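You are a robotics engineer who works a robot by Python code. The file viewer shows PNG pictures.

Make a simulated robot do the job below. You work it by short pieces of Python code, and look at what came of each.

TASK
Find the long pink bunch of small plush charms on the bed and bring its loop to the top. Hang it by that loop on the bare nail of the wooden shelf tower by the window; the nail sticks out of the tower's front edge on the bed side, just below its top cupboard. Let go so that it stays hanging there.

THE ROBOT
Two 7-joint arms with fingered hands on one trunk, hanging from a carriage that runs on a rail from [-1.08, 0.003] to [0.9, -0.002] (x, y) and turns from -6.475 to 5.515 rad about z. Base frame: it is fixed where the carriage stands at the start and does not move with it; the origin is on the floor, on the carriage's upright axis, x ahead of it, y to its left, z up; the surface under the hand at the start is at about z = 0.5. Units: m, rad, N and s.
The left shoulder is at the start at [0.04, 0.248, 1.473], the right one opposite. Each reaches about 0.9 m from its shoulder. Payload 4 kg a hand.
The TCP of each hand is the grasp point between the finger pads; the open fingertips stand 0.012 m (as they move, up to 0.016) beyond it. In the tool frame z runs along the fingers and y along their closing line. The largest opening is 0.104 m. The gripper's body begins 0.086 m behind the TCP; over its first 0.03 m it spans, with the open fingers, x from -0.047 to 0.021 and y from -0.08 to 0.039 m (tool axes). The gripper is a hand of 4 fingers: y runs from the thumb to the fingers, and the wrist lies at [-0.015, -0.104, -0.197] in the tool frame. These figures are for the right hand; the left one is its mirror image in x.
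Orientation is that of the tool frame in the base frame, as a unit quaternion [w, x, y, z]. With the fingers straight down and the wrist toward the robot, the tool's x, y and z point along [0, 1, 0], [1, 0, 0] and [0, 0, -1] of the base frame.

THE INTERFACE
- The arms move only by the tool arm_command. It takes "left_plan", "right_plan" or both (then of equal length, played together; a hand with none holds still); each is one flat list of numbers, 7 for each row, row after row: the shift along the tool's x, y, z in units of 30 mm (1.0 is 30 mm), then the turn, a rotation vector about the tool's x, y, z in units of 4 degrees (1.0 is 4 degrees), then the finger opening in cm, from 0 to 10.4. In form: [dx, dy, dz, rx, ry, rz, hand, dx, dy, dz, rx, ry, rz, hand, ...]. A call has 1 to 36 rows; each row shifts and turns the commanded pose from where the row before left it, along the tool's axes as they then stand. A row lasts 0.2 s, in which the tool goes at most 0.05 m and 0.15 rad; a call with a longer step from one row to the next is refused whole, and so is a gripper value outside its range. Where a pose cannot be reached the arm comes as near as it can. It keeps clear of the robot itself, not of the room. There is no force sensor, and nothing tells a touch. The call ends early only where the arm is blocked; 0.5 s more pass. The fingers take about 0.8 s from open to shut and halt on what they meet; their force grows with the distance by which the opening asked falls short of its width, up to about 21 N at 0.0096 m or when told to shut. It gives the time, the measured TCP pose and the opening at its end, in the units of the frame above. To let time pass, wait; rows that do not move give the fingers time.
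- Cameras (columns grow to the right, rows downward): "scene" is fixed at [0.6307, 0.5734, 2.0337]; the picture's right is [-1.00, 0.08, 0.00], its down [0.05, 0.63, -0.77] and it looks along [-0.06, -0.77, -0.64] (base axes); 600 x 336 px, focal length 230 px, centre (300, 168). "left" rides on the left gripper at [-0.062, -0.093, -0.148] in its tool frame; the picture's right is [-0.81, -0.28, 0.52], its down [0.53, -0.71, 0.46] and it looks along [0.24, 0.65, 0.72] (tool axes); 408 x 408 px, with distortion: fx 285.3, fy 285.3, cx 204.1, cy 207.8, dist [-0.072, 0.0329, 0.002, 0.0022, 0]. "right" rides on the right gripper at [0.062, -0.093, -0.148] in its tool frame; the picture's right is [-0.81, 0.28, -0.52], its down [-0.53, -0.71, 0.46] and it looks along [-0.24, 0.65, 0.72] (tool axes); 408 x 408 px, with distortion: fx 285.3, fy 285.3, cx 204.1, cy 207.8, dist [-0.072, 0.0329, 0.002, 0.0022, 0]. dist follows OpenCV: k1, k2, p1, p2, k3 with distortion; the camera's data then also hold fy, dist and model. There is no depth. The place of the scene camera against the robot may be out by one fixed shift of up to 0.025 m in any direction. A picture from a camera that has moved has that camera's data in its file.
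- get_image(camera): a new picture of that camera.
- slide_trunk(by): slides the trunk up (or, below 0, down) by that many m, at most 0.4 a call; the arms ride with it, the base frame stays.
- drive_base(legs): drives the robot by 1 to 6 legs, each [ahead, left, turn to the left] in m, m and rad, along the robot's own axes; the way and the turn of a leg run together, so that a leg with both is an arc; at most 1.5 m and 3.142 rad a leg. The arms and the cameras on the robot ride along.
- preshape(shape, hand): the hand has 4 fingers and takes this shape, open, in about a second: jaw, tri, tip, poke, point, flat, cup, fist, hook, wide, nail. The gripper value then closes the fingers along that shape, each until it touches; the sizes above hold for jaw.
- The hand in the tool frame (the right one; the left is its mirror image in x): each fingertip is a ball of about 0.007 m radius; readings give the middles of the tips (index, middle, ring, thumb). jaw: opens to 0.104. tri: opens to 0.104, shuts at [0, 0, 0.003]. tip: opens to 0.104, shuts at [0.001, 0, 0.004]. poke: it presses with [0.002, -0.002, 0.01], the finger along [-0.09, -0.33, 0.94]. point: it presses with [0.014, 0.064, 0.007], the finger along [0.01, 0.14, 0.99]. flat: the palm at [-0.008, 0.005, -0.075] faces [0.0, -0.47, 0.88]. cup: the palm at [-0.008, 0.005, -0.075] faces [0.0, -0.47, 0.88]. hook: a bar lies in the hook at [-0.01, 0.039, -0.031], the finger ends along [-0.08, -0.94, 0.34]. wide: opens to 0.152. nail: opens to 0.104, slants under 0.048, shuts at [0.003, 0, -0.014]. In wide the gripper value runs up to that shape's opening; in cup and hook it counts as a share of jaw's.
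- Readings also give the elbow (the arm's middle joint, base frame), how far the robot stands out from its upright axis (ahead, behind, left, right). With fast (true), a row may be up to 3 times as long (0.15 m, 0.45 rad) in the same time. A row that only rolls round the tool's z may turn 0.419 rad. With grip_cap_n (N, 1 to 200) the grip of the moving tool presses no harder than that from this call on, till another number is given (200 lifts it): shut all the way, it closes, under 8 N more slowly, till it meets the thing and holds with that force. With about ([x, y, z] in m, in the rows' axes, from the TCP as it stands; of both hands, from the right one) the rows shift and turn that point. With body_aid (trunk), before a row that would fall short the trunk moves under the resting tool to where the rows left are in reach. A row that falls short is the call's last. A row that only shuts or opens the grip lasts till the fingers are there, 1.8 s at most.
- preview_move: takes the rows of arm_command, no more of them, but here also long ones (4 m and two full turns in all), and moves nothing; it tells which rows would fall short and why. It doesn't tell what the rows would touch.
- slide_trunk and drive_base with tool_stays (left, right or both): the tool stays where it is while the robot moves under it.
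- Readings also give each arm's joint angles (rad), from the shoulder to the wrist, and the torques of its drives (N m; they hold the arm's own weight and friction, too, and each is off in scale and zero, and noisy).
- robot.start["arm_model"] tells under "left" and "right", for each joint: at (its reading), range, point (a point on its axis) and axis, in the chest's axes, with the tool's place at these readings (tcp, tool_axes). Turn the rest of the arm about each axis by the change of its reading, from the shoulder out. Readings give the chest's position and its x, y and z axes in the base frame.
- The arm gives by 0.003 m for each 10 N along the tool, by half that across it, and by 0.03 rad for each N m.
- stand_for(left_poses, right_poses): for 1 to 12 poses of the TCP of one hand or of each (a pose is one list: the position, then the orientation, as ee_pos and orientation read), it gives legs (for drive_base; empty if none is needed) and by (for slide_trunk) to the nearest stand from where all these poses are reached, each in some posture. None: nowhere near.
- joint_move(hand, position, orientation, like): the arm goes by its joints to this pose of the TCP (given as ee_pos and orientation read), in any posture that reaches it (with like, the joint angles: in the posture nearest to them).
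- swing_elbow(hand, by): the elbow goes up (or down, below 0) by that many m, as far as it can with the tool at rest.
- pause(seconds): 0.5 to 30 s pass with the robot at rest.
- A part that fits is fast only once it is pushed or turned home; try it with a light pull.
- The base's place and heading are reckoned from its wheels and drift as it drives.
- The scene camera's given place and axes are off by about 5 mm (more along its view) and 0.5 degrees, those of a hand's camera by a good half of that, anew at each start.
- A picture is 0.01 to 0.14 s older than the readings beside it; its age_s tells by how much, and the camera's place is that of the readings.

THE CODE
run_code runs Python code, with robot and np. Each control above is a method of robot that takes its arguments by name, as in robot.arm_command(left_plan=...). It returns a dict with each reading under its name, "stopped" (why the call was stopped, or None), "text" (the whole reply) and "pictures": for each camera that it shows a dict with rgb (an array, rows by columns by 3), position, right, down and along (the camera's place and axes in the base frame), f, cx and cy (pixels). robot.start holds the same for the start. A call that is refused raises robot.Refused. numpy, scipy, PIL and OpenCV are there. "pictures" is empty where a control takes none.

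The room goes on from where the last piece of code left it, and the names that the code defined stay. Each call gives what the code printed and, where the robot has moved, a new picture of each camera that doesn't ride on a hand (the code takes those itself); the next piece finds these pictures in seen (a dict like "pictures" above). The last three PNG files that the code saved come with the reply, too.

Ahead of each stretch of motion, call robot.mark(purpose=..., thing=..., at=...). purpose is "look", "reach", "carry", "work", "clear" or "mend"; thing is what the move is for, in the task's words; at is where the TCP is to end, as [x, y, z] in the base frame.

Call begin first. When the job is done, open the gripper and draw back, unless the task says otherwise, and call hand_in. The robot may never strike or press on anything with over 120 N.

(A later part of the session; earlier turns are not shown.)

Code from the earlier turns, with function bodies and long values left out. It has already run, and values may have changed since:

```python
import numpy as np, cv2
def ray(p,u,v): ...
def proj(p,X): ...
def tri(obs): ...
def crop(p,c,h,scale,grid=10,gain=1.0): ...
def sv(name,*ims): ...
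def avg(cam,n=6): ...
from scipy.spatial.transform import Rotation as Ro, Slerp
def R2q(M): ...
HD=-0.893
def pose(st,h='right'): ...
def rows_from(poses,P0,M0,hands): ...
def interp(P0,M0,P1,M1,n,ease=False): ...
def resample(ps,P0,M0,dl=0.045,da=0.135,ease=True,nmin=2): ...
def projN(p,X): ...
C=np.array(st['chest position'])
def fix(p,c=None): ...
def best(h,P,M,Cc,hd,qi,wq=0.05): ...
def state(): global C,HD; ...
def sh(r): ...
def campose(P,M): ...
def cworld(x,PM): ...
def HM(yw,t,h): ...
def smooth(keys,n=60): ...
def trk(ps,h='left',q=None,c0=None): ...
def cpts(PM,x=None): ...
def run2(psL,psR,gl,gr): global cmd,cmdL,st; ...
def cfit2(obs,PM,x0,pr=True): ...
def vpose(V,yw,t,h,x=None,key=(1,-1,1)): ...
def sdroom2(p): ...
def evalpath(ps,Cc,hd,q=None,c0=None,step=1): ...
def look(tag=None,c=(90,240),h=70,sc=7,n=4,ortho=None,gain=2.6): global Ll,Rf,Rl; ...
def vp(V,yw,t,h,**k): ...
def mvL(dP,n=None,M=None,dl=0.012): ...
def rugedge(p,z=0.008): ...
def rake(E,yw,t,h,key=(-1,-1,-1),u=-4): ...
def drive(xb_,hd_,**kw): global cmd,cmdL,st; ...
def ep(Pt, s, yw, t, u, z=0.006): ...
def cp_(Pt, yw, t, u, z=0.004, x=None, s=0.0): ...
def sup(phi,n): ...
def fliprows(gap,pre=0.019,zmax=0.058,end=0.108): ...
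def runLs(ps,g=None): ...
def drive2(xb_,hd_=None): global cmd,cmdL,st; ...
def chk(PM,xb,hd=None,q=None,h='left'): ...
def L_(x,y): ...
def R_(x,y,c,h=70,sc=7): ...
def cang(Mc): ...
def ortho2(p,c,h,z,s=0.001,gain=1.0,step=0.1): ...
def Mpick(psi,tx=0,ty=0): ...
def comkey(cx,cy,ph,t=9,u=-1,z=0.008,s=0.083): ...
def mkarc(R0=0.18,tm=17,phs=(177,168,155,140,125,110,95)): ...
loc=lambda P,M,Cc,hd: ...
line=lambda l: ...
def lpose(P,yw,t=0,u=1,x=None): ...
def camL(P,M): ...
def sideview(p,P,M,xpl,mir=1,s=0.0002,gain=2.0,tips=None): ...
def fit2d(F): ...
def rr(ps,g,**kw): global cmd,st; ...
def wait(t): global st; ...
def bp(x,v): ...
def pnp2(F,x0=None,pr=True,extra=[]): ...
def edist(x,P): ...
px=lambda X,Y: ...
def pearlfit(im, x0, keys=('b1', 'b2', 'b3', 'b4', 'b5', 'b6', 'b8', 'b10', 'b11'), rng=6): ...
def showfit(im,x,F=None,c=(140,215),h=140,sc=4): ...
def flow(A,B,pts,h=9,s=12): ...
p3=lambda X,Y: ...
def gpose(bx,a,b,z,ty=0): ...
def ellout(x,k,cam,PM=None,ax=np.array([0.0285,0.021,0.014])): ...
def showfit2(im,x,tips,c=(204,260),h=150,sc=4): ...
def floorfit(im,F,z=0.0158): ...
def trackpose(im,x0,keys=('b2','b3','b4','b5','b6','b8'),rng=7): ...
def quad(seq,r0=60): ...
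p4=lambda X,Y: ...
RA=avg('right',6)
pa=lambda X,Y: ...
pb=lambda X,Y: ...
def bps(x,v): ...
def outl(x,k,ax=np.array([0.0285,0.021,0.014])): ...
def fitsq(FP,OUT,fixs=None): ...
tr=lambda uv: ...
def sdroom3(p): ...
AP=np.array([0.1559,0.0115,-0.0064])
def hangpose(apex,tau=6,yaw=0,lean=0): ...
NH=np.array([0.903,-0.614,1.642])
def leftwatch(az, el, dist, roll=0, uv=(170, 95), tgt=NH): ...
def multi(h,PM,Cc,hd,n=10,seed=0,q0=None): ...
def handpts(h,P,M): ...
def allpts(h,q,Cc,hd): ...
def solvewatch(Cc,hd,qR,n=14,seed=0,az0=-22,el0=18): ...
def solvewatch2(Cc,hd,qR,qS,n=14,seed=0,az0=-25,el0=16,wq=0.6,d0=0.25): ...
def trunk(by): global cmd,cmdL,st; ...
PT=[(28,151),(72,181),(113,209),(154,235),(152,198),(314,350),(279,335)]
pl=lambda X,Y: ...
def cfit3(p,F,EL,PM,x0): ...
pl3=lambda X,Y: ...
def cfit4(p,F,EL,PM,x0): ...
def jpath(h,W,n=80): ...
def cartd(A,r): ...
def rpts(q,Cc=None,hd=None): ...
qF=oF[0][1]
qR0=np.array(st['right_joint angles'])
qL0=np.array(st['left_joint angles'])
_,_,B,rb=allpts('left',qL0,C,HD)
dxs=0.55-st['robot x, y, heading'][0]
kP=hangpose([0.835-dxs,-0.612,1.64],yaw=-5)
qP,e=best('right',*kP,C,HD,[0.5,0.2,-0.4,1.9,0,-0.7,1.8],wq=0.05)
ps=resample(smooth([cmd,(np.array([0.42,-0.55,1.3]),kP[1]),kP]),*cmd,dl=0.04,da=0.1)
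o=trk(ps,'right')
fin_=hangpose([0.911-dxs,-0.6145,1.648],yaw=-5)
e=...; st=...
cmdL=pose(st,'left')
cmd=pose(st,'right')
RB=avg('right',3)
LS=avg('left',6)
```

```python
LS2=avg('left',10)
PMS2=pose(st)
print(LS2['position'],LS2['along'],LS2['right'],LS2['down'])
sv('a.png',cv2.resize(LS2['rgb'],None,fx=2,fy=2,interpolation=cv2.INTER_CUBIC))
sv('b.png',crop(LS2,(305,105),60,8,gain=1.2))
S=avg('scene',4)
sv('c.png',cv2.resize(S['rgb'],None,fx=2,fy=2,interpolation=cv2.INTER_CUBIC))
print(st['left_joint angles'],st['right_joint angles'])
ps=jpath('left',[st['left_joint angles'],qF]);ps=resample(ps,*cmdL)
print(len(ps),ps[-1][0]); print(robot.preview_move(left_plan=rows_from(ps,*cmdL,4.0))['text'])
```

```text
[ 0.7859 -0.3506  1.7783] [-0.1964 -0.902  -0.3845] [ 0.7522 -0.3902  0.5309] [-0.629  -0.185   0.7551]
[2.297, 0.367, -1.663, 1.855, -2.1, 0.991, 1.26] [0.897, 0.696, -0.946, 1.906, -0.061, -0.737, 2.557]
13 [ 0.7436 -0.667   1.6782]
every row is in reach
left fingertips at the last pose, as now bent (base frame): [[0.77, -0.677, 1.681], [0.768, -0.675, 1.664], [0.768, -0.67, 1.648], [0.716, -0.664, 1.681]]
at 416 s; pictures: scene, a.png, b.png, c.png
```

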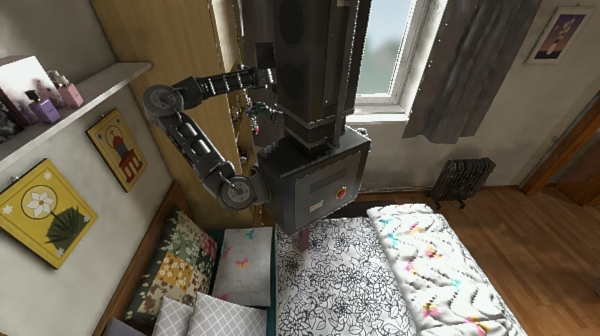

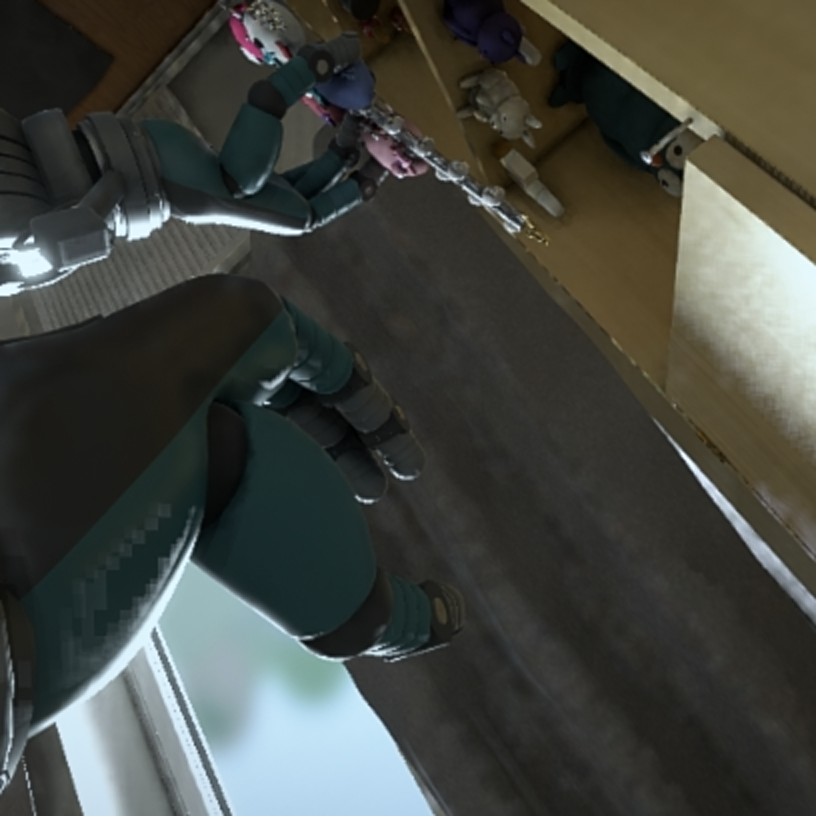

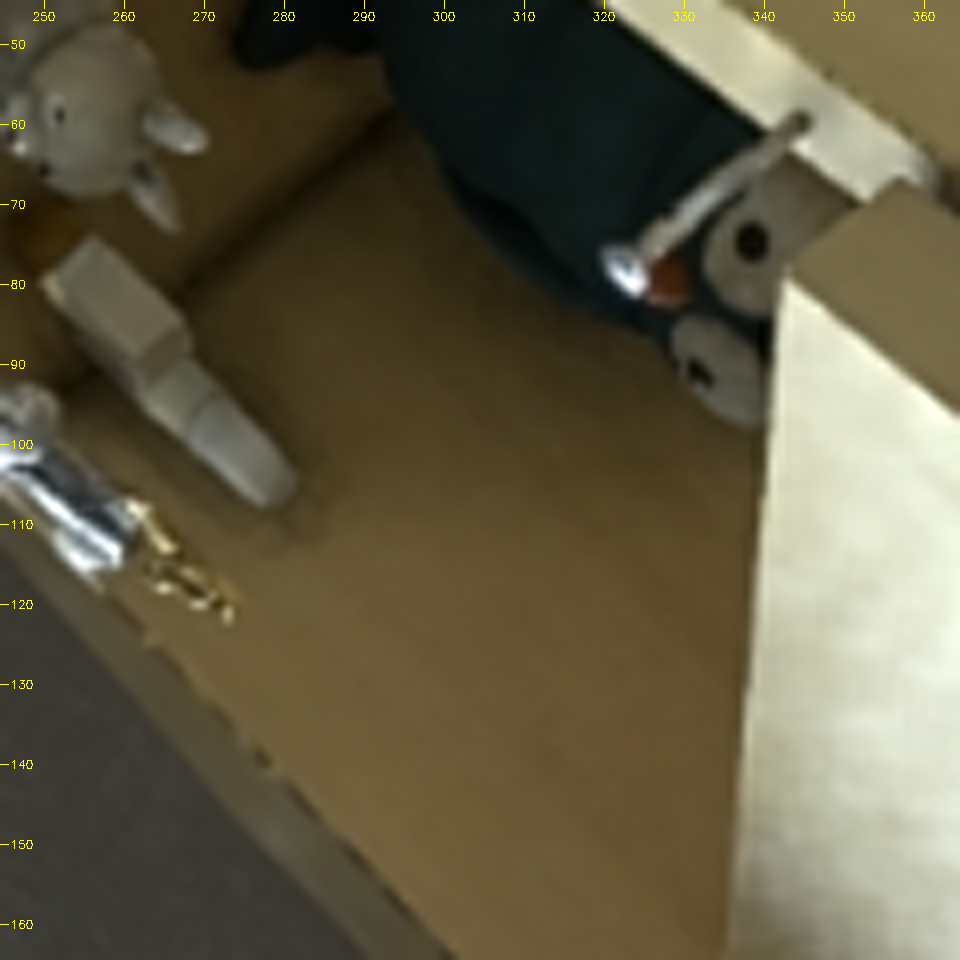

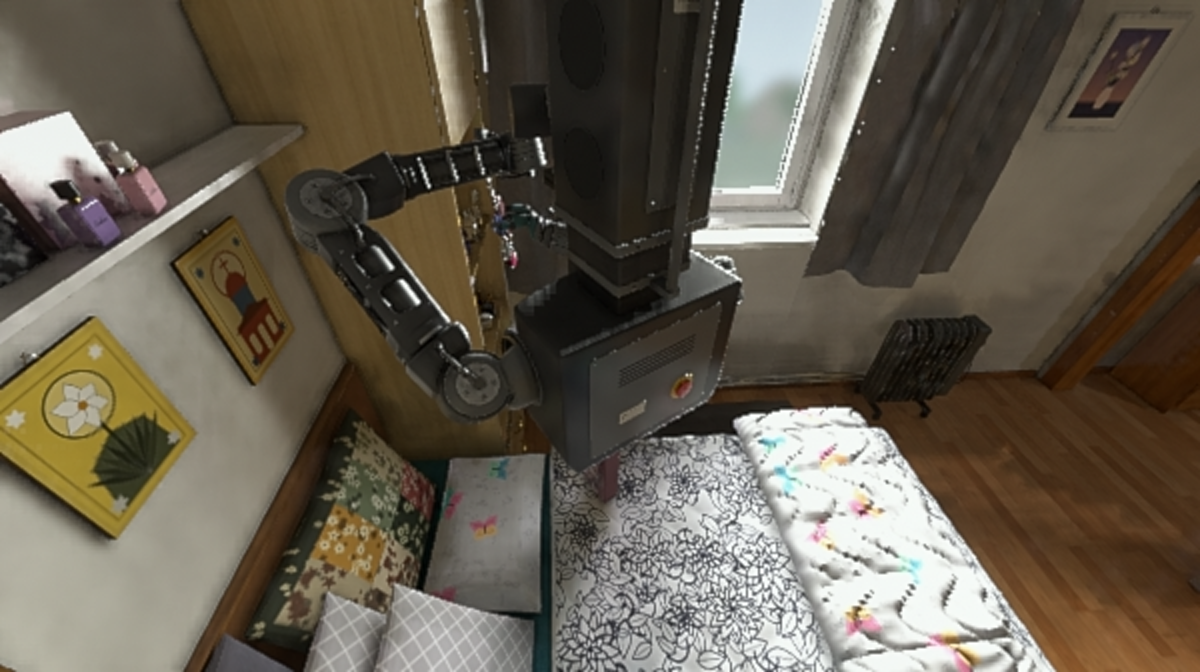

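```python
PR,MR=pose(st)
apex=PR+MR@AP
for P,M in ps:
    c=camL(P,M)
    print(P.round(3),c['position'].round(3),proj(c,NH).round(0),proj(c,apex).round(0),np.linalg.norm(P-apex).round(3))
```

```text
[ 0.731 -0.529  1.734] [ 0.785 -0.357  1.781] [317.  72.] [262. 119.] 0.165
[ 0.732 -0.541  1.731] [ 0.782 -0.369  1.782] [301.  66.] [249. 117.] 0.157
[ 0.733 -0.557  1.725] [ 0.776 -0.386  1.784] [277.  60.] [231. 116.] 0.146
[ 0.735 -0.572  1.72 ] [ 0.769 -0.402  1.785] [254.  55.] [213. 117.] 0.136
[ 0.736 -0.587  1.714] [ 0.761 -0.417  1.785] [231.  53.] [196. 118.] 0.128
[ 0.737 -0.6    1.708] [ 0.753 -0.432  1.784] [207.  52.] [179. 121.] 0.122
[ 0.738 -0.613  1.702] [ 0.744 -0.446  1.783] [184.  53.] [162. 124.] 0.117
[ 0.74  -0.625  1.697] [ 0.734 -0.459  1.78 ] [161.  56.] [145. 128.] 0.114
[ 0.741 -0.637  1.691] [ 0.724 -0.472  1.777] [139.  62.] [129. 133.] 0.112
[ 0.742 -0.647  1.687] [ 0.714 -0.485  1.772] [117.  69.] [112. 139.] 0.111
[ 0.743 -0.657  1.682] [ 0.703 -0.497  1.767] [96. 78.] [ 96. 146.] 0.112
[ 0.743 -0.664  1.679] [ 0.696 -0.505  1.763] [82. 86.] [ 85. 151.] 0.114
[ 0.744 -0.667  1.678] [ 0.692 -0.509  1.761] [75. 90.] [ 79. 154.] 0.114
at 416 s; pictures: none, as the robot has not moved
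```

```python
robot.mark(purpose='look',thing='loop and nail',at=[float(v) for v in ps[-1][0]])
runLs(ps,4.0)
LF=avg('left',10);PMF=pose(st)
print(PMF[0],LF['position'],LF['along'])
sv('a.png',cv2.resize(LF['rgb'],None,fx=2,fy=2,interpolation=cv2.INTER_CUBIC))
sv('b.png',crop(LF,(78,120),60,8,gain=1.2))
print(proj(LF,NH),proj(LF,PMF[0]+PMF[1]@AP))
```

```text
L stopped None rows 13 pos [ 0.7445 -0.6657  1.6781] err [ 0.0009  0.0013 -0.0001] [ 0.13 -0.02 -0.42] w 0.0385 q [2.248, -0.051, -1.981, 1.337, -2.325, 1.044, 0.183]
[ 0.828  -0.6121  1.4835] [ 0.6934 -0.5081  1.7625] [ 0.4402 -0.8179 -0.3706]
[74.3852 91.9141] [ 79.2424 155.8046]
at 419 s; pictures: scene, a.png, b.png
```

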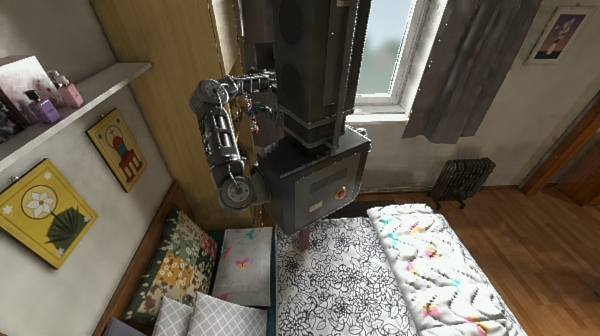

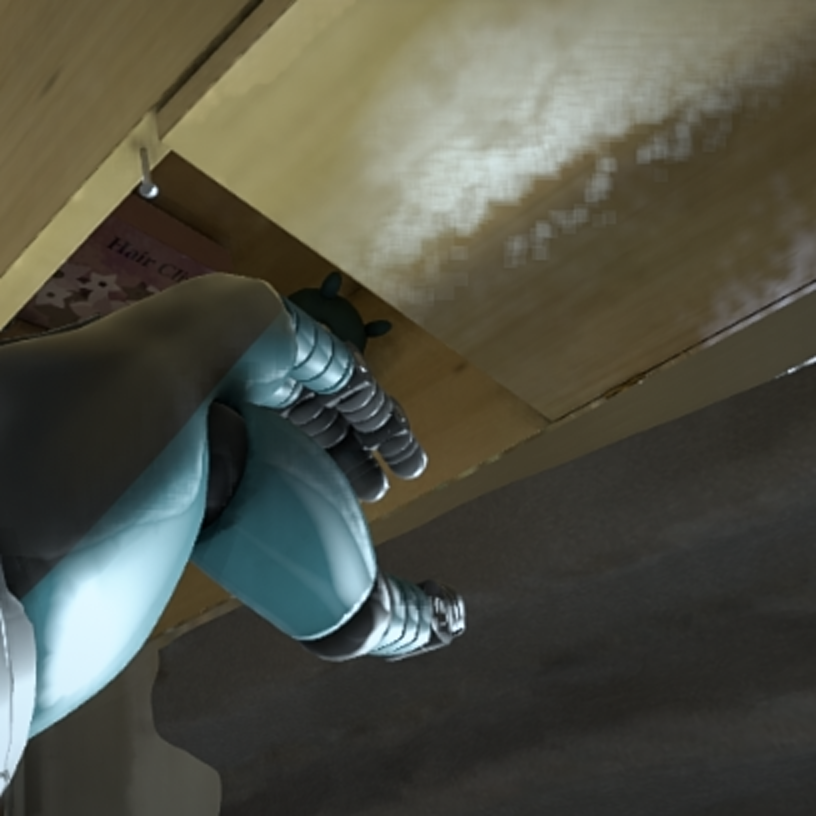

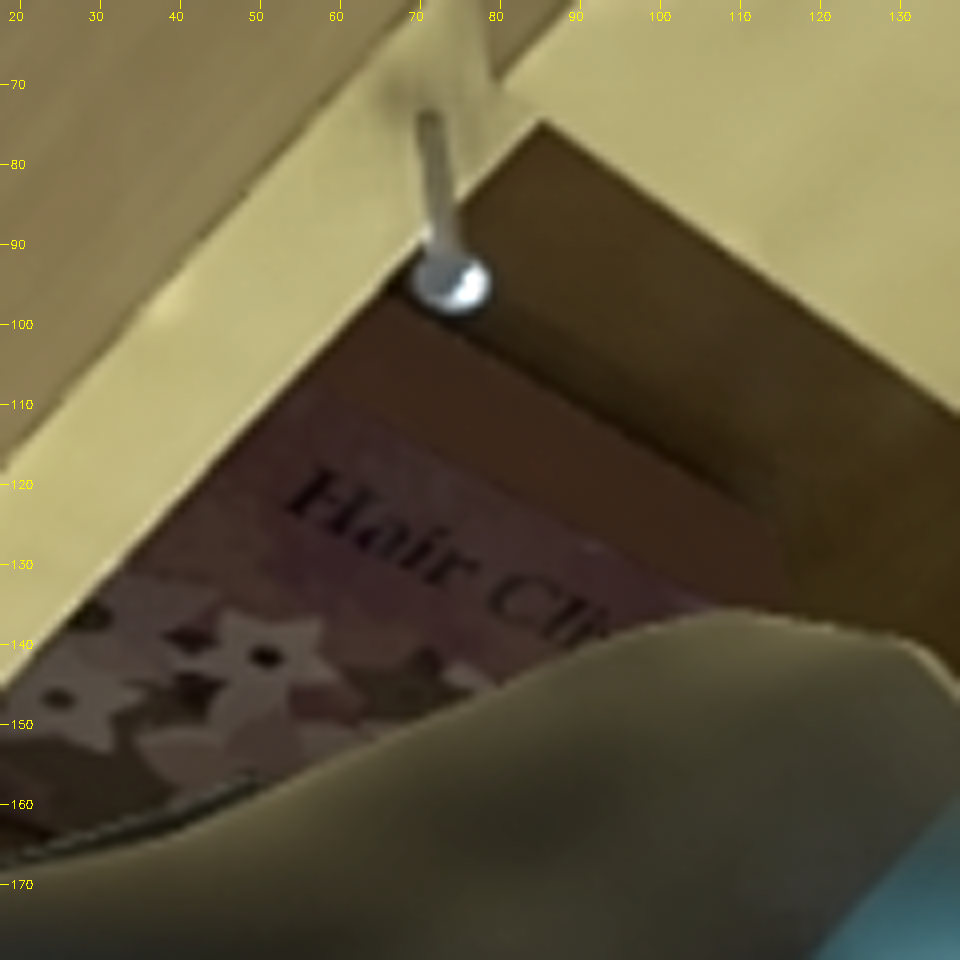

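```python
np.set_printoptions(precision=4,suppress=True)
H,e=tri([(LS2,322.7,78.0),(LF,73.9,95.0)]);print('head',H,e)
F,e=tri([(LS2,344.4,59.5),(LF,71.2,74.0)]);print('foot',F,e)
D,e=tri([(LS2,342.3,78.7),(LF,85.3,74.3)]);print('door corner',D,e)
print('nail dir',(H-F),np.linalg.norm(H-F))
# apex from side view on expected y
for y in(-0.606,-0.612,-0.618):
    o,dd=ray(LS2,273.5,121.2);print(o+dd*(y-o[1])/dd[1])
print(PMS2[0]+PMS2[1]@AP,PMF[0]+PMF[1]@AP)
print(st['chest position'])
```

```text
head [ 0.8972 -0.6124  1.6423] [0.0004, 0.0004]
foot [ 0.922  -0.6114  1.6431] [0.0008, 0.0008]
door corner [ 0.9082 -0.613   1.6566] [0.0011, 0.0011]
nail dir [-0.0248 -0.0011 -0.0008] 0.024860961594860335
[ 0.8351 -0.606   1.6464]
[ 0.8363 -0.612   1.6433]
[ 0.8374 -0.618   1.6402]
[ 0.8365 -0.6134  1.6388] [ 0.8357 -0.6126  1.6398]
[0.55, -0.0017, 1.5424]
at 419 s; pictures: none, as the robot has not moved
```

```python
NH2,NF2,DC2=H,F,D
P0,M0=cmd
print(P0,pose(st)[0])
P1=P0+np.array([0.043,0.0,0.007])
print(proj(LF,np.array([0.8363,-0.612,1.6433])+[0.043,0,0.007]))
ps=interp(P0,M0,P1,M0,6,ease=True)
print(robot.preview_move(right_plan=rows_from(ps,*cmd,0.0))['text'][:60])
robot.mark(purpose='carry',thing='bunch of plush charms',at=[float(v) for v in P1])
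rr(ps,0.0)
LF1=avg('left',10);PMF1=pose(st)
sv('a.png',cv2.resize(LF1['rgb'],None,fx=2,fy=2,interpolation=cv2.INTER_CUBIC))
sv('b.png',crop(LF1,(72,110),45,11,gain=1.2))
print(LF1['position']-LF['position'])
```

```text
[ 0.8288 -0.6129  1.4825] [ 0.828  -0.6121  1.4835]
[ 81.6297 103.7334]
every row is in reach
right fingertips at the last pose, as 
None [ 0.87   -0.6125  1.4911] err [-0.0018  0.0004  0.0016] [-0. -0. -0.] q [0.949, 0.562, -0.962, 1.794, -0.07, -0.756, 2.517] 
 tips [[0.0057, 0.0332, 0.0042], [-0.0106, 0.0001, 0.0045], [-0.0272, 0.028, -0.0013], [0.0001, -0.0294, 0.0024]] w 0.03 t 420.8
[ 0.0002  0.0002 -0.0003]
at 421 s; pictures: scene, a.png, b.png
```

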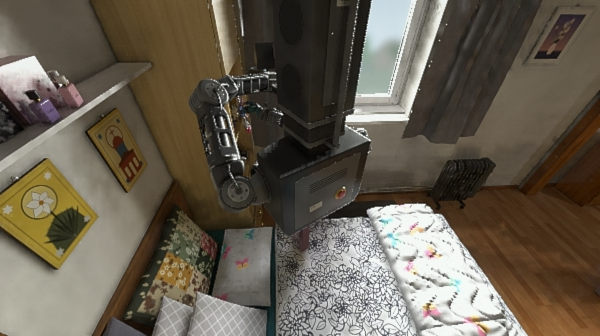

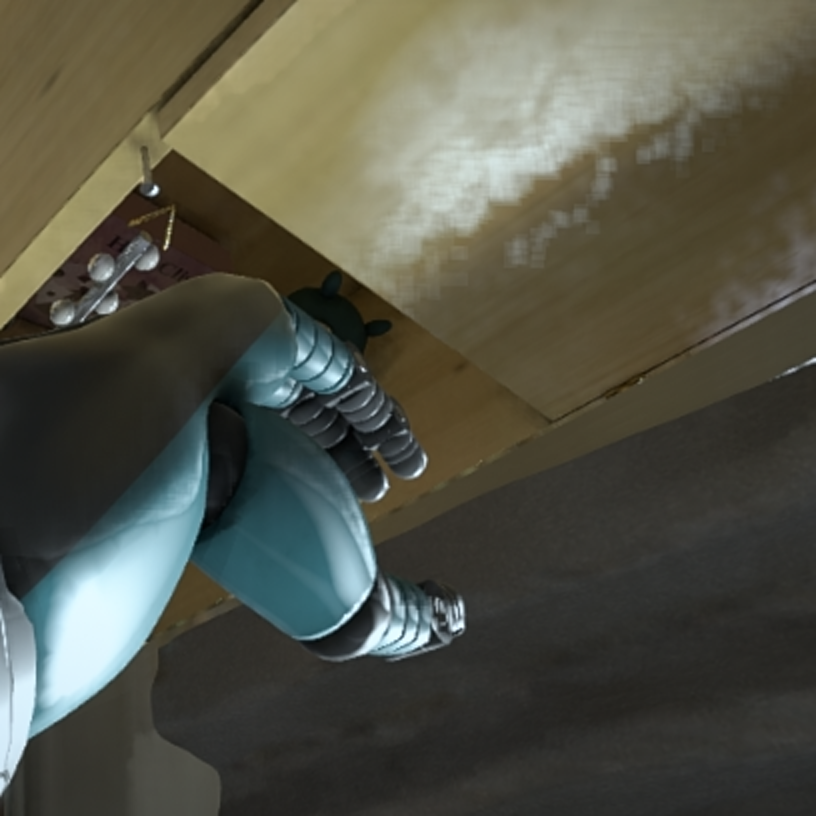

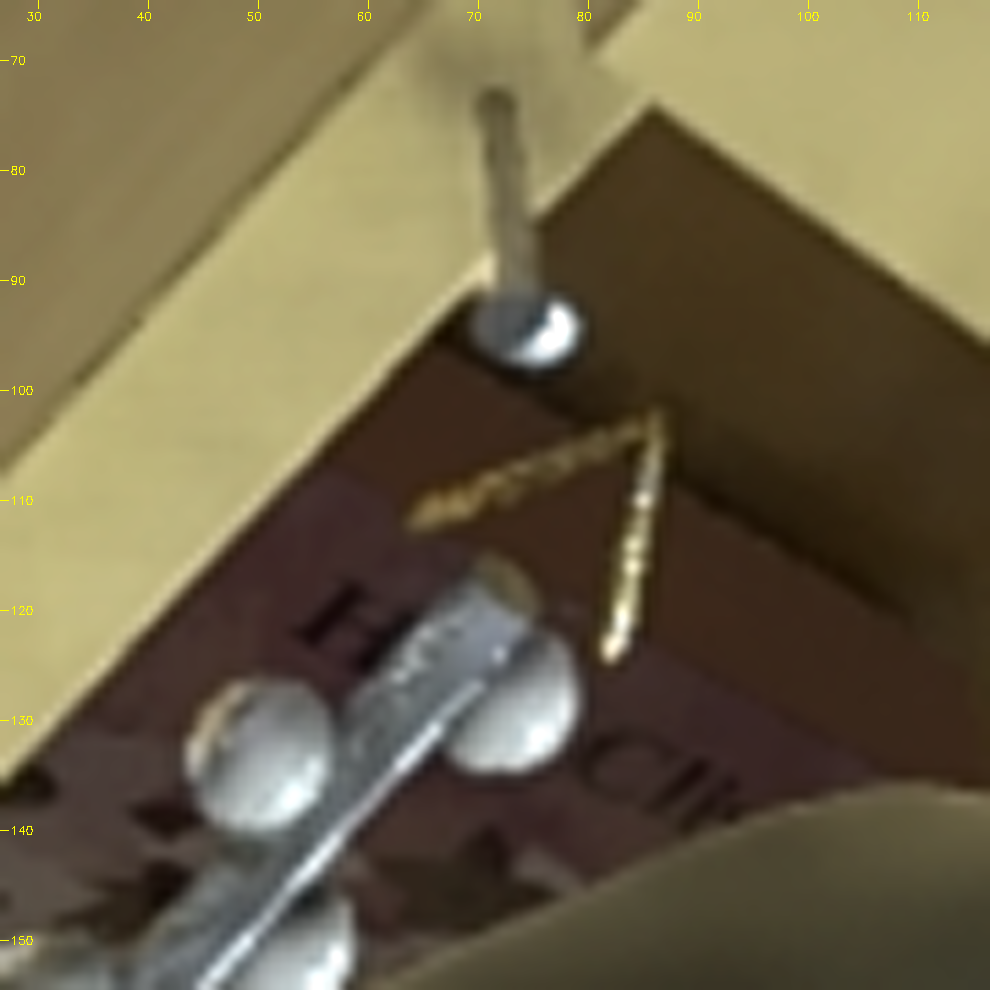

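```python
def movecam(p,PM0,PM1):
    R=PM1[1]@PM0[1].T;q=dict(p);q['position']=PM1[0]+R@(np.array(p['position'])-PM0[0])
    for k in('right','down','along'):q[k]=R@np.array(p[k])
    return q
LSm=movecam(LS2,PMS2,PMF1)
A,e=tri([(LSm,273.6,121.3),(LF1,86.2,102.7)]);print('apex',A,e)
E1,e=tri([(LSm,261.5,107.8),(LF1,64.5,112.0)]);print('end near',E1,e)
H1,e=tri([(LS2,322.7,78.0),(LF1,74.4,94.5)]);print('head',H1,e)
for nm,uv in [('end far',(82,124.3)),('stem',(72.3,118.0))]:
    o,dd=ray(LF1,*uv)
    for x in (A[0]-0.004,A[0]-0.002,A[0]):
        X=o+dd*(x-o[0])/dd[0];print(nm,X,proj(LSm,X))
print('apex tool',PMF1[1].T@(A-PMF1[0]))
sv('b.png',crop(LS2,(258,110),25,20,grid=5,gain=1.3))
```

```text
apex [ 0.8779 -0.6129  1.6524] [0.0009, 0.0009]
end near [ 0.8775 -0.6059  1.6359] [0.001, 0.001]
head [ 0.8971 -0.6124  1.6423] [0.0004, 0.0004]
end far [ 0.8739 -0.621   1.6371] [263.3921 118.5848]
end far [ 0.8759 -0.6222  1.6357] [264.3274 117.0107]
end far [ 0.8779 -0.6235  1.6343] [265.2537 115.4516]
stem [ 0.8739 -0.6117  1.6379] [262.0578 114.8725]
stem [ 0.8759 -0.6129  1.6366] [263.0122 113.227 ]
stem [ 0.8779 -0.614   1.6352] [263.958  111.5966]
apex tool [ 0.1609  0.0118 -0.0066]
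at 421 s; pictures: b.png
```

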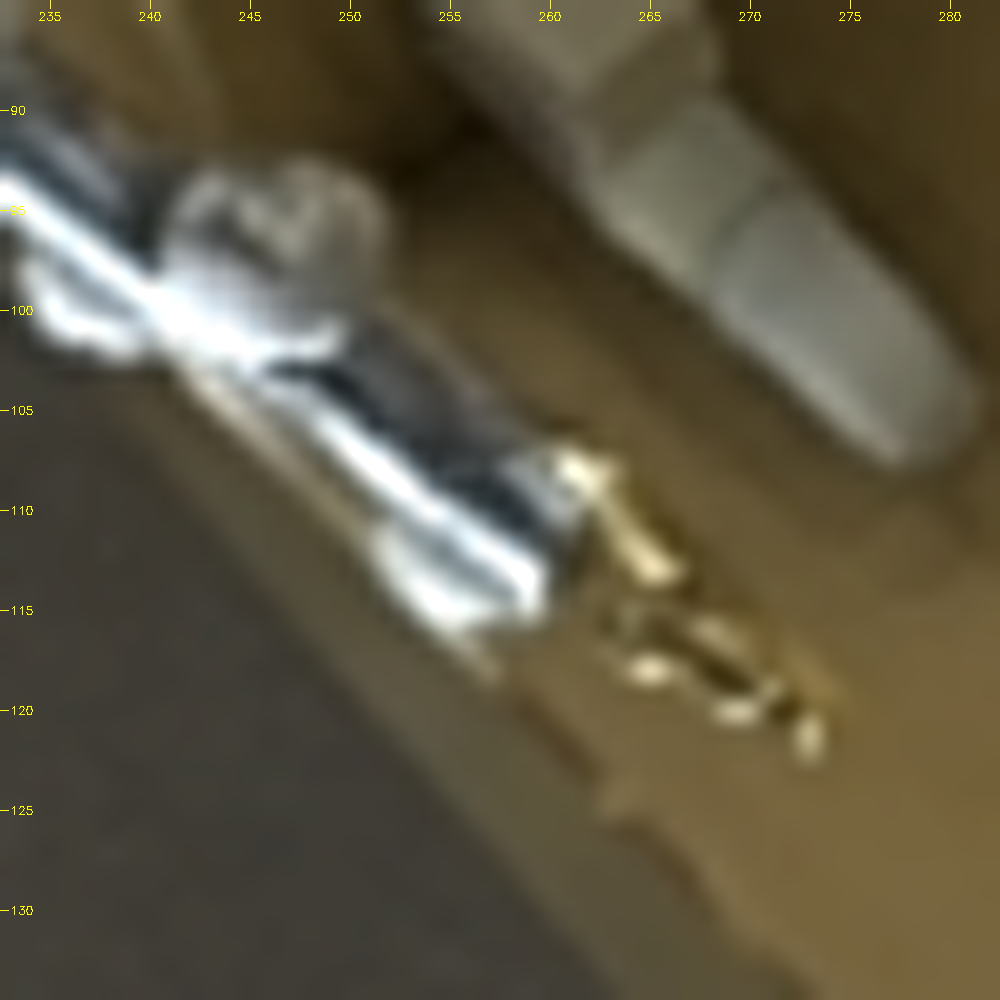

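```python
A1=A.copy();VP=[A1,E1,np.array([0.8752,-0.6218,1.6362]),np.array([0.8755,-0.6127,1.6366])]
VT=[PMF1[1].T@(v-PMF1[0]) for v in VP]
P0,M0=cmd
P1=P0+np.array([0.016,0.0008,0.0002])
ps=interp(P0,M0,P1,M0,4,ease=True)
robot.mark(purpose='carry',thing='bunch of plush charms',at=[float(v) for v in P1+[0.014,0,0]])
rr(ps,0.0)
def lookV(c=(78,100),h=30,s=16):
    global LFc,PMc
    LFc=avg('left',10);PMc=pose(st)
    im=crop(LFc,c,h,s,grid=5,gain=1.25)
    x0,y0=int(c[0]-h),int(c[1]-h)
    for v in VT:
        X=PMc[0]+PMc[1]@v;u=proj(LFc,X);print(X,u)
        cv2.drawMarker(im,(int((u[0]-x0+.5)*s),int((u[1]-y0+.5)*s)),(0,255,0),cv2.MARKER_CROSS,8,1)
    print('head',proj(LFc,H1))
    sv('b.png',im)
lookV()
```

```text
None [ 0.8865 -0.6121  1.4904] err [-0.0013  0.      0.0007] [ 0.08 -0.16  0.08] q [0.965, 0.517, -0.979, 1.752, -0.091, -0.757, 2.525] 
 tips [[0.0057, 0.0332, 0.0042], [-0.0106, 0.0001, 0.0045], [-0.0272, 0.028, -0.0013], [0.0001, -0.0294, 0.0024]] w 0.03 t 421.9
[ 0.894  -0.6127  1.6517] [82.3284 90.1653]
[ 0.8936 -0.6057  1.6352] [61.2927 99.1339]
[ 0.8913 -0.6216  1.6355] [ 79.4326 111.0157]
[ 0.8916 -0.6125  1.6359] [ 69.822  104.7623]
head [74.1113 94.9829]
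at 422 s; pictures: scene, b.png
```

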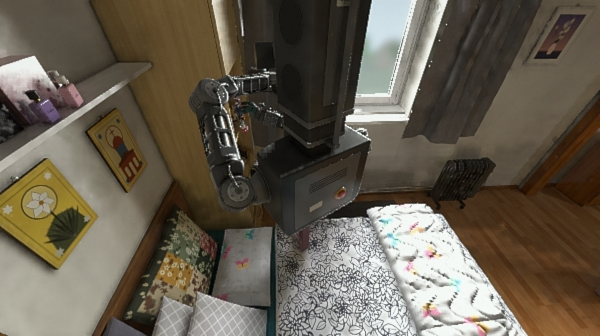

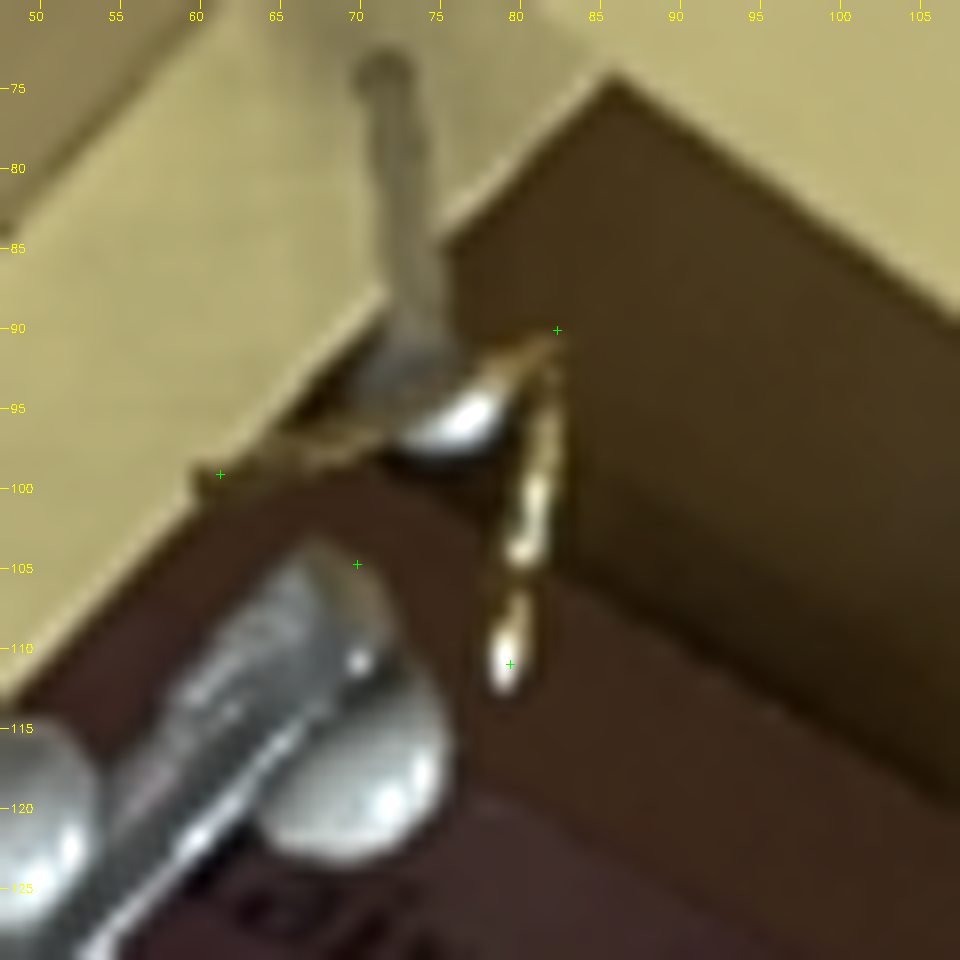

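```python
P0,M0=cmd
ps=[(P0+np.array(v),M0) for v in [(0.001,0.0006,0.001),(0.003,0.0006,0.001),(0.005,0.0006,0.001),(0.007,0.0006,0.001),(0.009,0.0006,0.001),(0.011,0.0006,0.001)]]
rr(ps,0.0)
lookV(c=(75,92))
```

```text
None [ 0.8976 -0.6108  1.4915] err [-0.0012  0.0007  0.0008] [-0.01 -0.4   0.18] q [0.97, 0.483, -0.977, 1.721, -0.101, -0.756, 2.522] 
 tips [[0.0057, 0.0332, 0.0042], [-0.0106, 0.0001, 0.0045], [-0.0275, 0.0284, 0.0], [0.0001, -0.0294, 0.0024]] w 0.0298 t 423.5
[ 0.9044 -0.6112  1.6528] [80.1159 79.5737]
[ 0.9041 -0.6042  1.6363] [59.4033 88.395 ]
[ 0.9018 -0.6201  1.6366] [ 77.3702 100.5692]
[ 0.9021 -0.611   1.637 ] [67.8384 94.1171]
head [73.9719 94.9077]
at 424 s; pictures: scene, b.png
```

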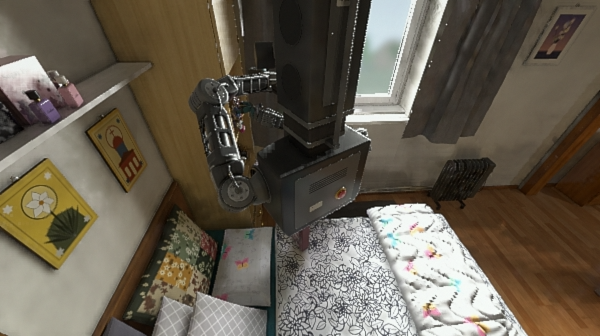

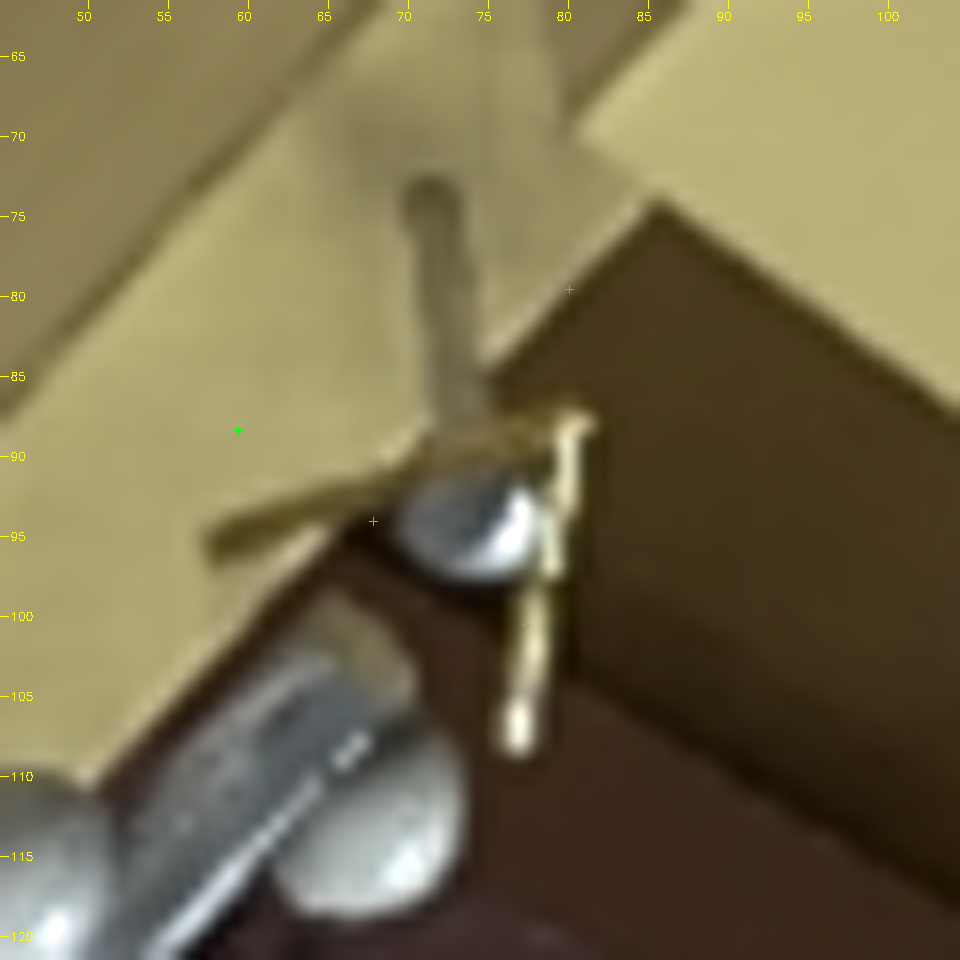

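```python
RB=avg('right',6)
try:
    flow(RA,RB,PT)
except Exception as e: print(e)
sv('a.png',cv2.resize(RA['rgb'],None,fx=1.6,fy=1.6,interpolation=cv2.INTER_CUBIC),cv2.resize(RB['rgb'],None,fx=1.6,fy=1.6,interpolation=cv2.INTER_CUBIC))
sv('b.png',crop(LFc,(60,115),60,8,gain=1.25))
print(st['right_joint torques'] if 'right_joint torques' in st else [k for k in st])
```

```text
[18.25, -0.58, 8.46, 3.7, -0.86, 0.79, -0.1]
at 424 s; pictures: a.png, b.png
```

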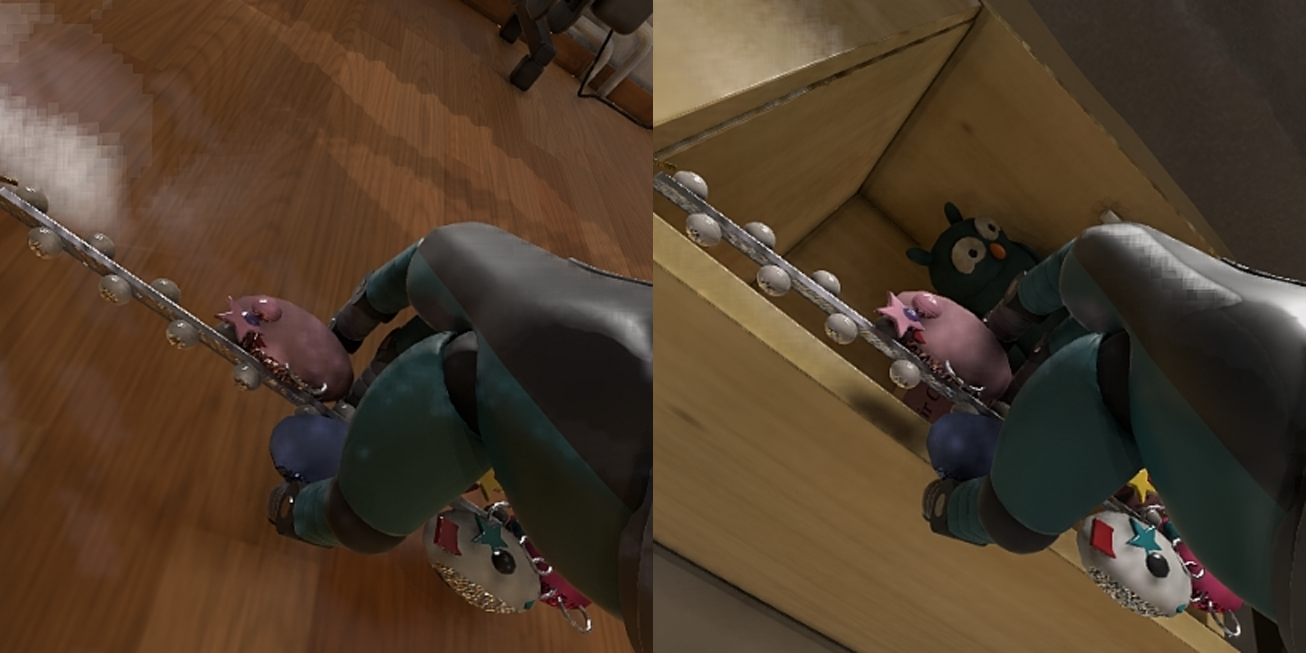

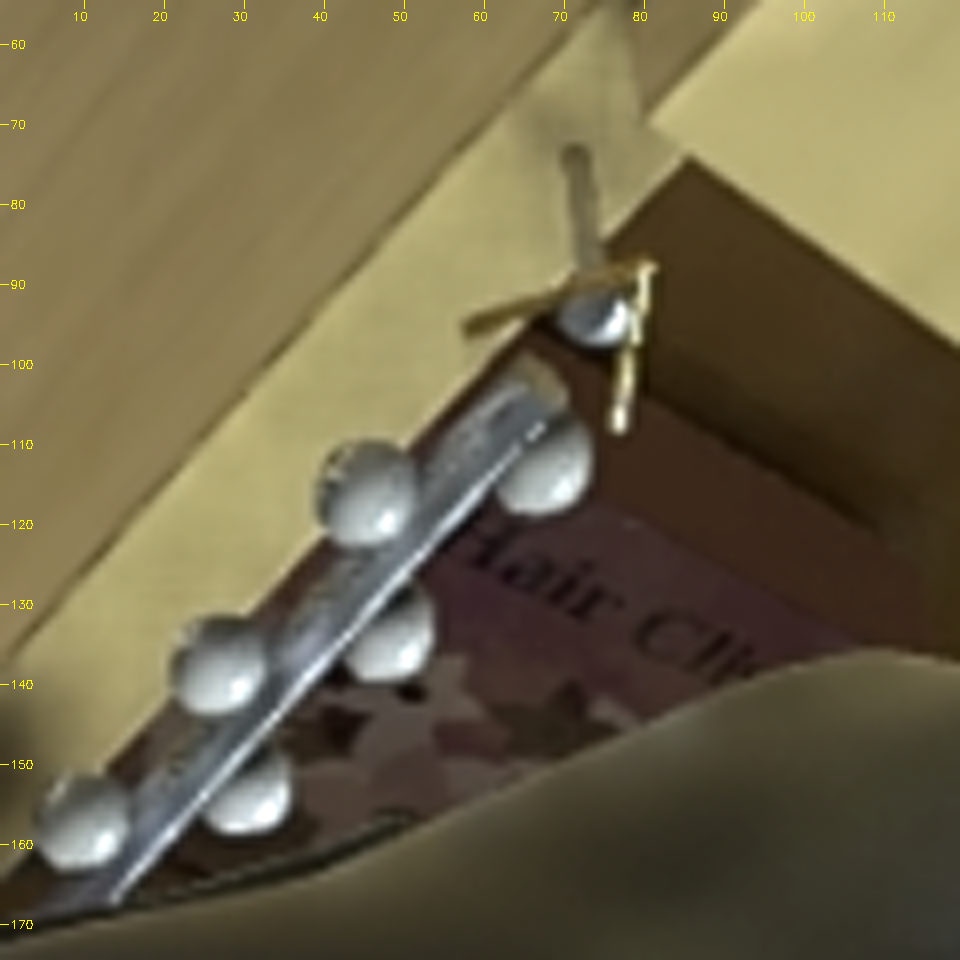

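```python
P0,M0=cmd
ps=[(P0+np.array(v),M0) for v in [(-0.0005,0.0,0.0013),(-0.001,0.0,0.0026),(-0.001,0.0,0.0026)]]
rr(ps,0.0)
lookV(c=(75,92))
```

```text
None [ 0.8974 -0.6101  1.4934] err [-0.0004  0.0014  0.0001] [0.09 0.16 0.07] q [0.979, 0.485, -0.979, 1.724, -0.089, -0.763, 2.512] 
 tips [[0.0057, 0.0332, 0.0042], [-0.0106, -0.0008, 0.0047], [-0.0273, 0.0269, -0.0009], [0.0001, -0.0294, 0.0024]] w 0.0299 t 424.2
[ 0.9058 -0.6108  1.6546] [81.0563 76.6744]
[ 0.9053 -0.6037  1.6381] [60.2838 85.6016]
[ 0.903  -0.6196  1.6385] [78.2462 97.9549]
[ 0.9033 -0.6105  1.6389] [68.7277 91.3812]
head [74.0607 94.9355]
at 424 s; pictures: scene, b.png
```

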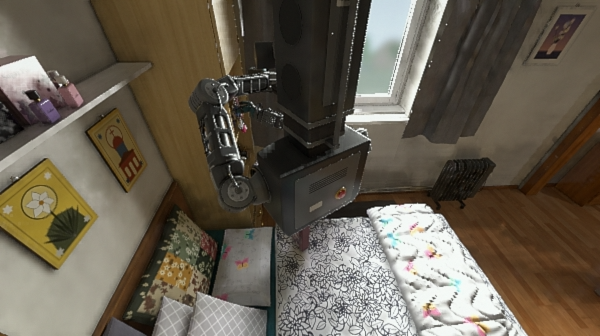

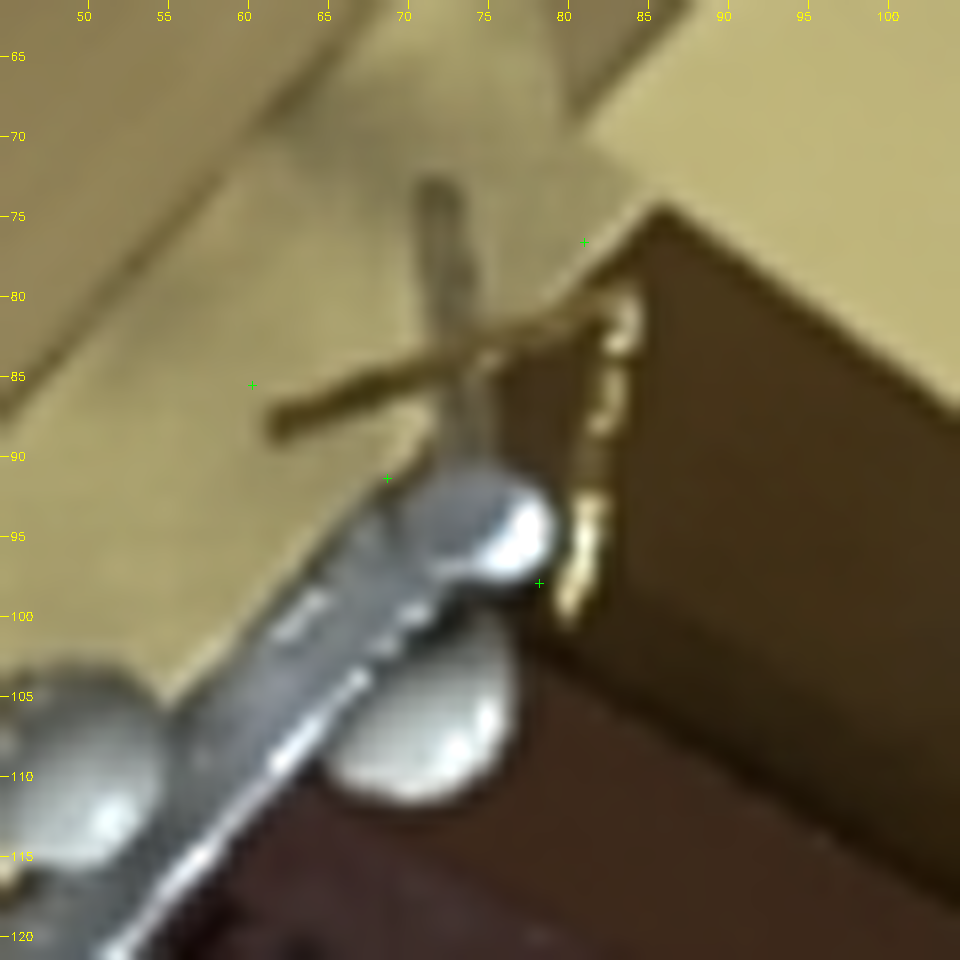

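```python
P0,M0=cmd
ps=[(P0+np.array(v),M0) for v in [(0.001,0,-0.0012),(0.0025,0,-0.0026),(0.004,0,-0.004),(0.0045,0,-0.0055),(0.0045,0,-0.007)]]
rr(ps,0.0)
lookV(c=(75,92))
```

```text
None [ 0.9012 -0.6118  1.4901] err [-0.0011 -0.0003  0.0038] [-0.41 -0.14  0.11] q [0.97, 0.473, -0.977, 1.71, -0.108, -0.752, 2.515] 
 tips [[0.0057, 0.0332, 0.0042], [-0.0106, -0.0008, 0.0047], [-0.0276, 0.0269, -0.0007], [0.001, -0.0293, 0.0023]] w 0.0298 t 425.7
[ 0.9087 -0.6111  1.6514] [77.9301 77.424 ]
[ 0.9084 -0.6042  1.6348] [57.5351 86.3312]
[ 0.9061 -0.6201  1.6353] [75.489  98.3995]
[ 0.9063 -0.611   1.6356] [65.9481 91.9848]
head [73.5536 95.0794]
at 426 s; pictures: scene, b.png
```

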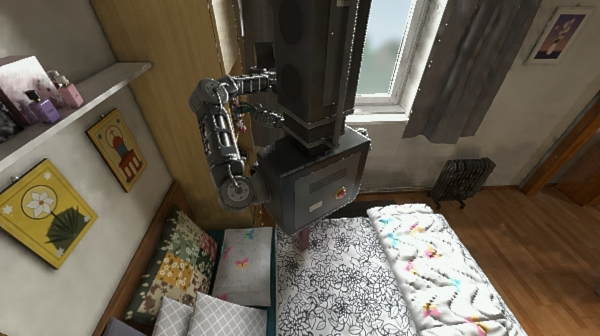

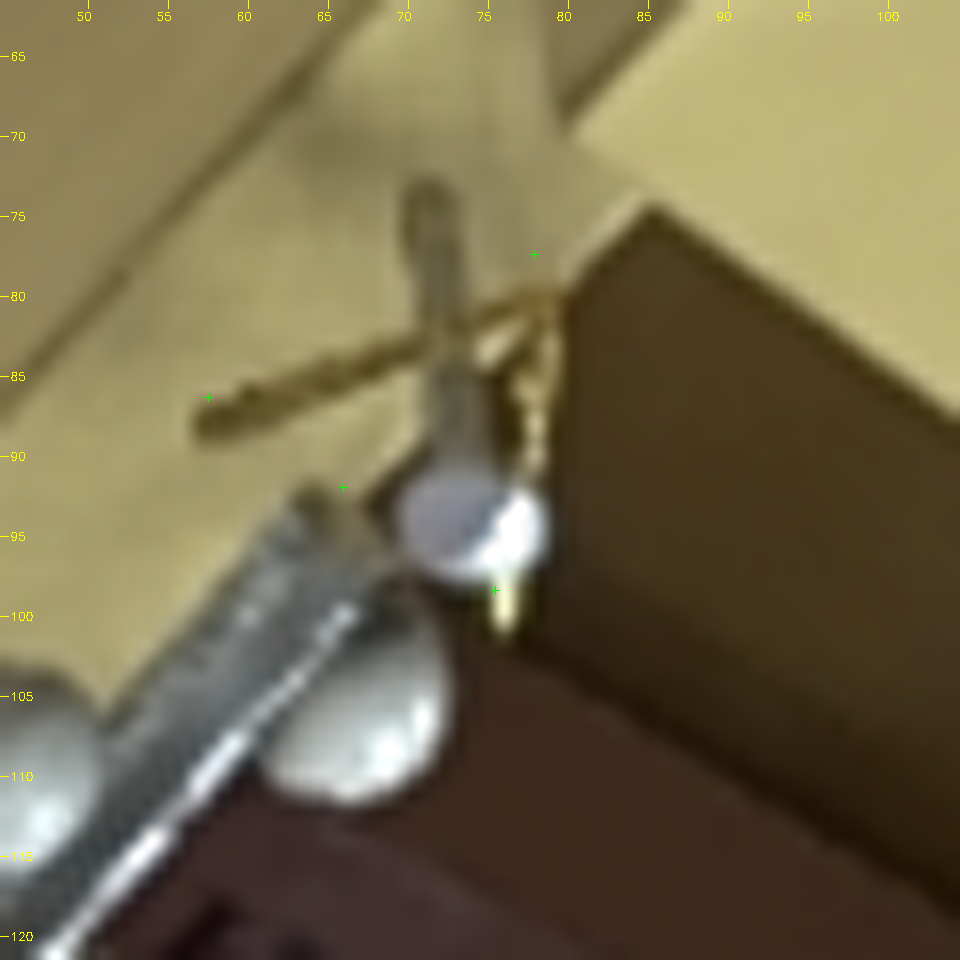

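```python
P0,M0=cmd
robot.mark(purpose='clear',thing='bunch of plush charms',at=[float(v) for v in P0+[0,0,0.003]])
ps=[(P0+np.array([0,0,z]),M0) for z in [0.0015,0.003]+[0.003]*8]
gs=[0,0,1.0,1.8,2.4,3.0,3.5,4.0,4.5,5.0]
rows=np.array(rows_from(ps,*cmd,0.0)).reshape(-1,7);rows[:,6]=gs
st=robot.arm_command(right_plan=rows.ravel().tolist());cmd=(ps[-1][0],M0);state()
print(st['stopped'],pose(st)[0]-cmd[0],st['right_fingertips'],st['right_width'])
lookV(c=(75,92))
RB=avg('right',4)
sv('a.png',cv2.resize(RB['rgb'],None,fx=2,fy=2,interpolation=cv2.INTER_CUBIC))
```

```text
None [-0.001  -0.0001  0.0008] [[0.0058, 0.0419, 0.0039], [-0.0112, 0.0223, 0.0036], [-0.0267, 0.035, 0.0004], [0.0006, -0.0327, 0.0033]] 0.0513
[ 0.9099 -0.6121  1.6513] [79.2333 77.2318]
[ 0.9094 -0.605   1.6348] [58.8787 86.0265]
[ 0.9071 -0.6209  1.6352] [76.5989 98.1344]
[ 0.9074 -0.6118  1.6356] [67.1959 91.6869]
head [73.9572 95.0055]
at 429 s; pictures: scene, b.png, a.png
```

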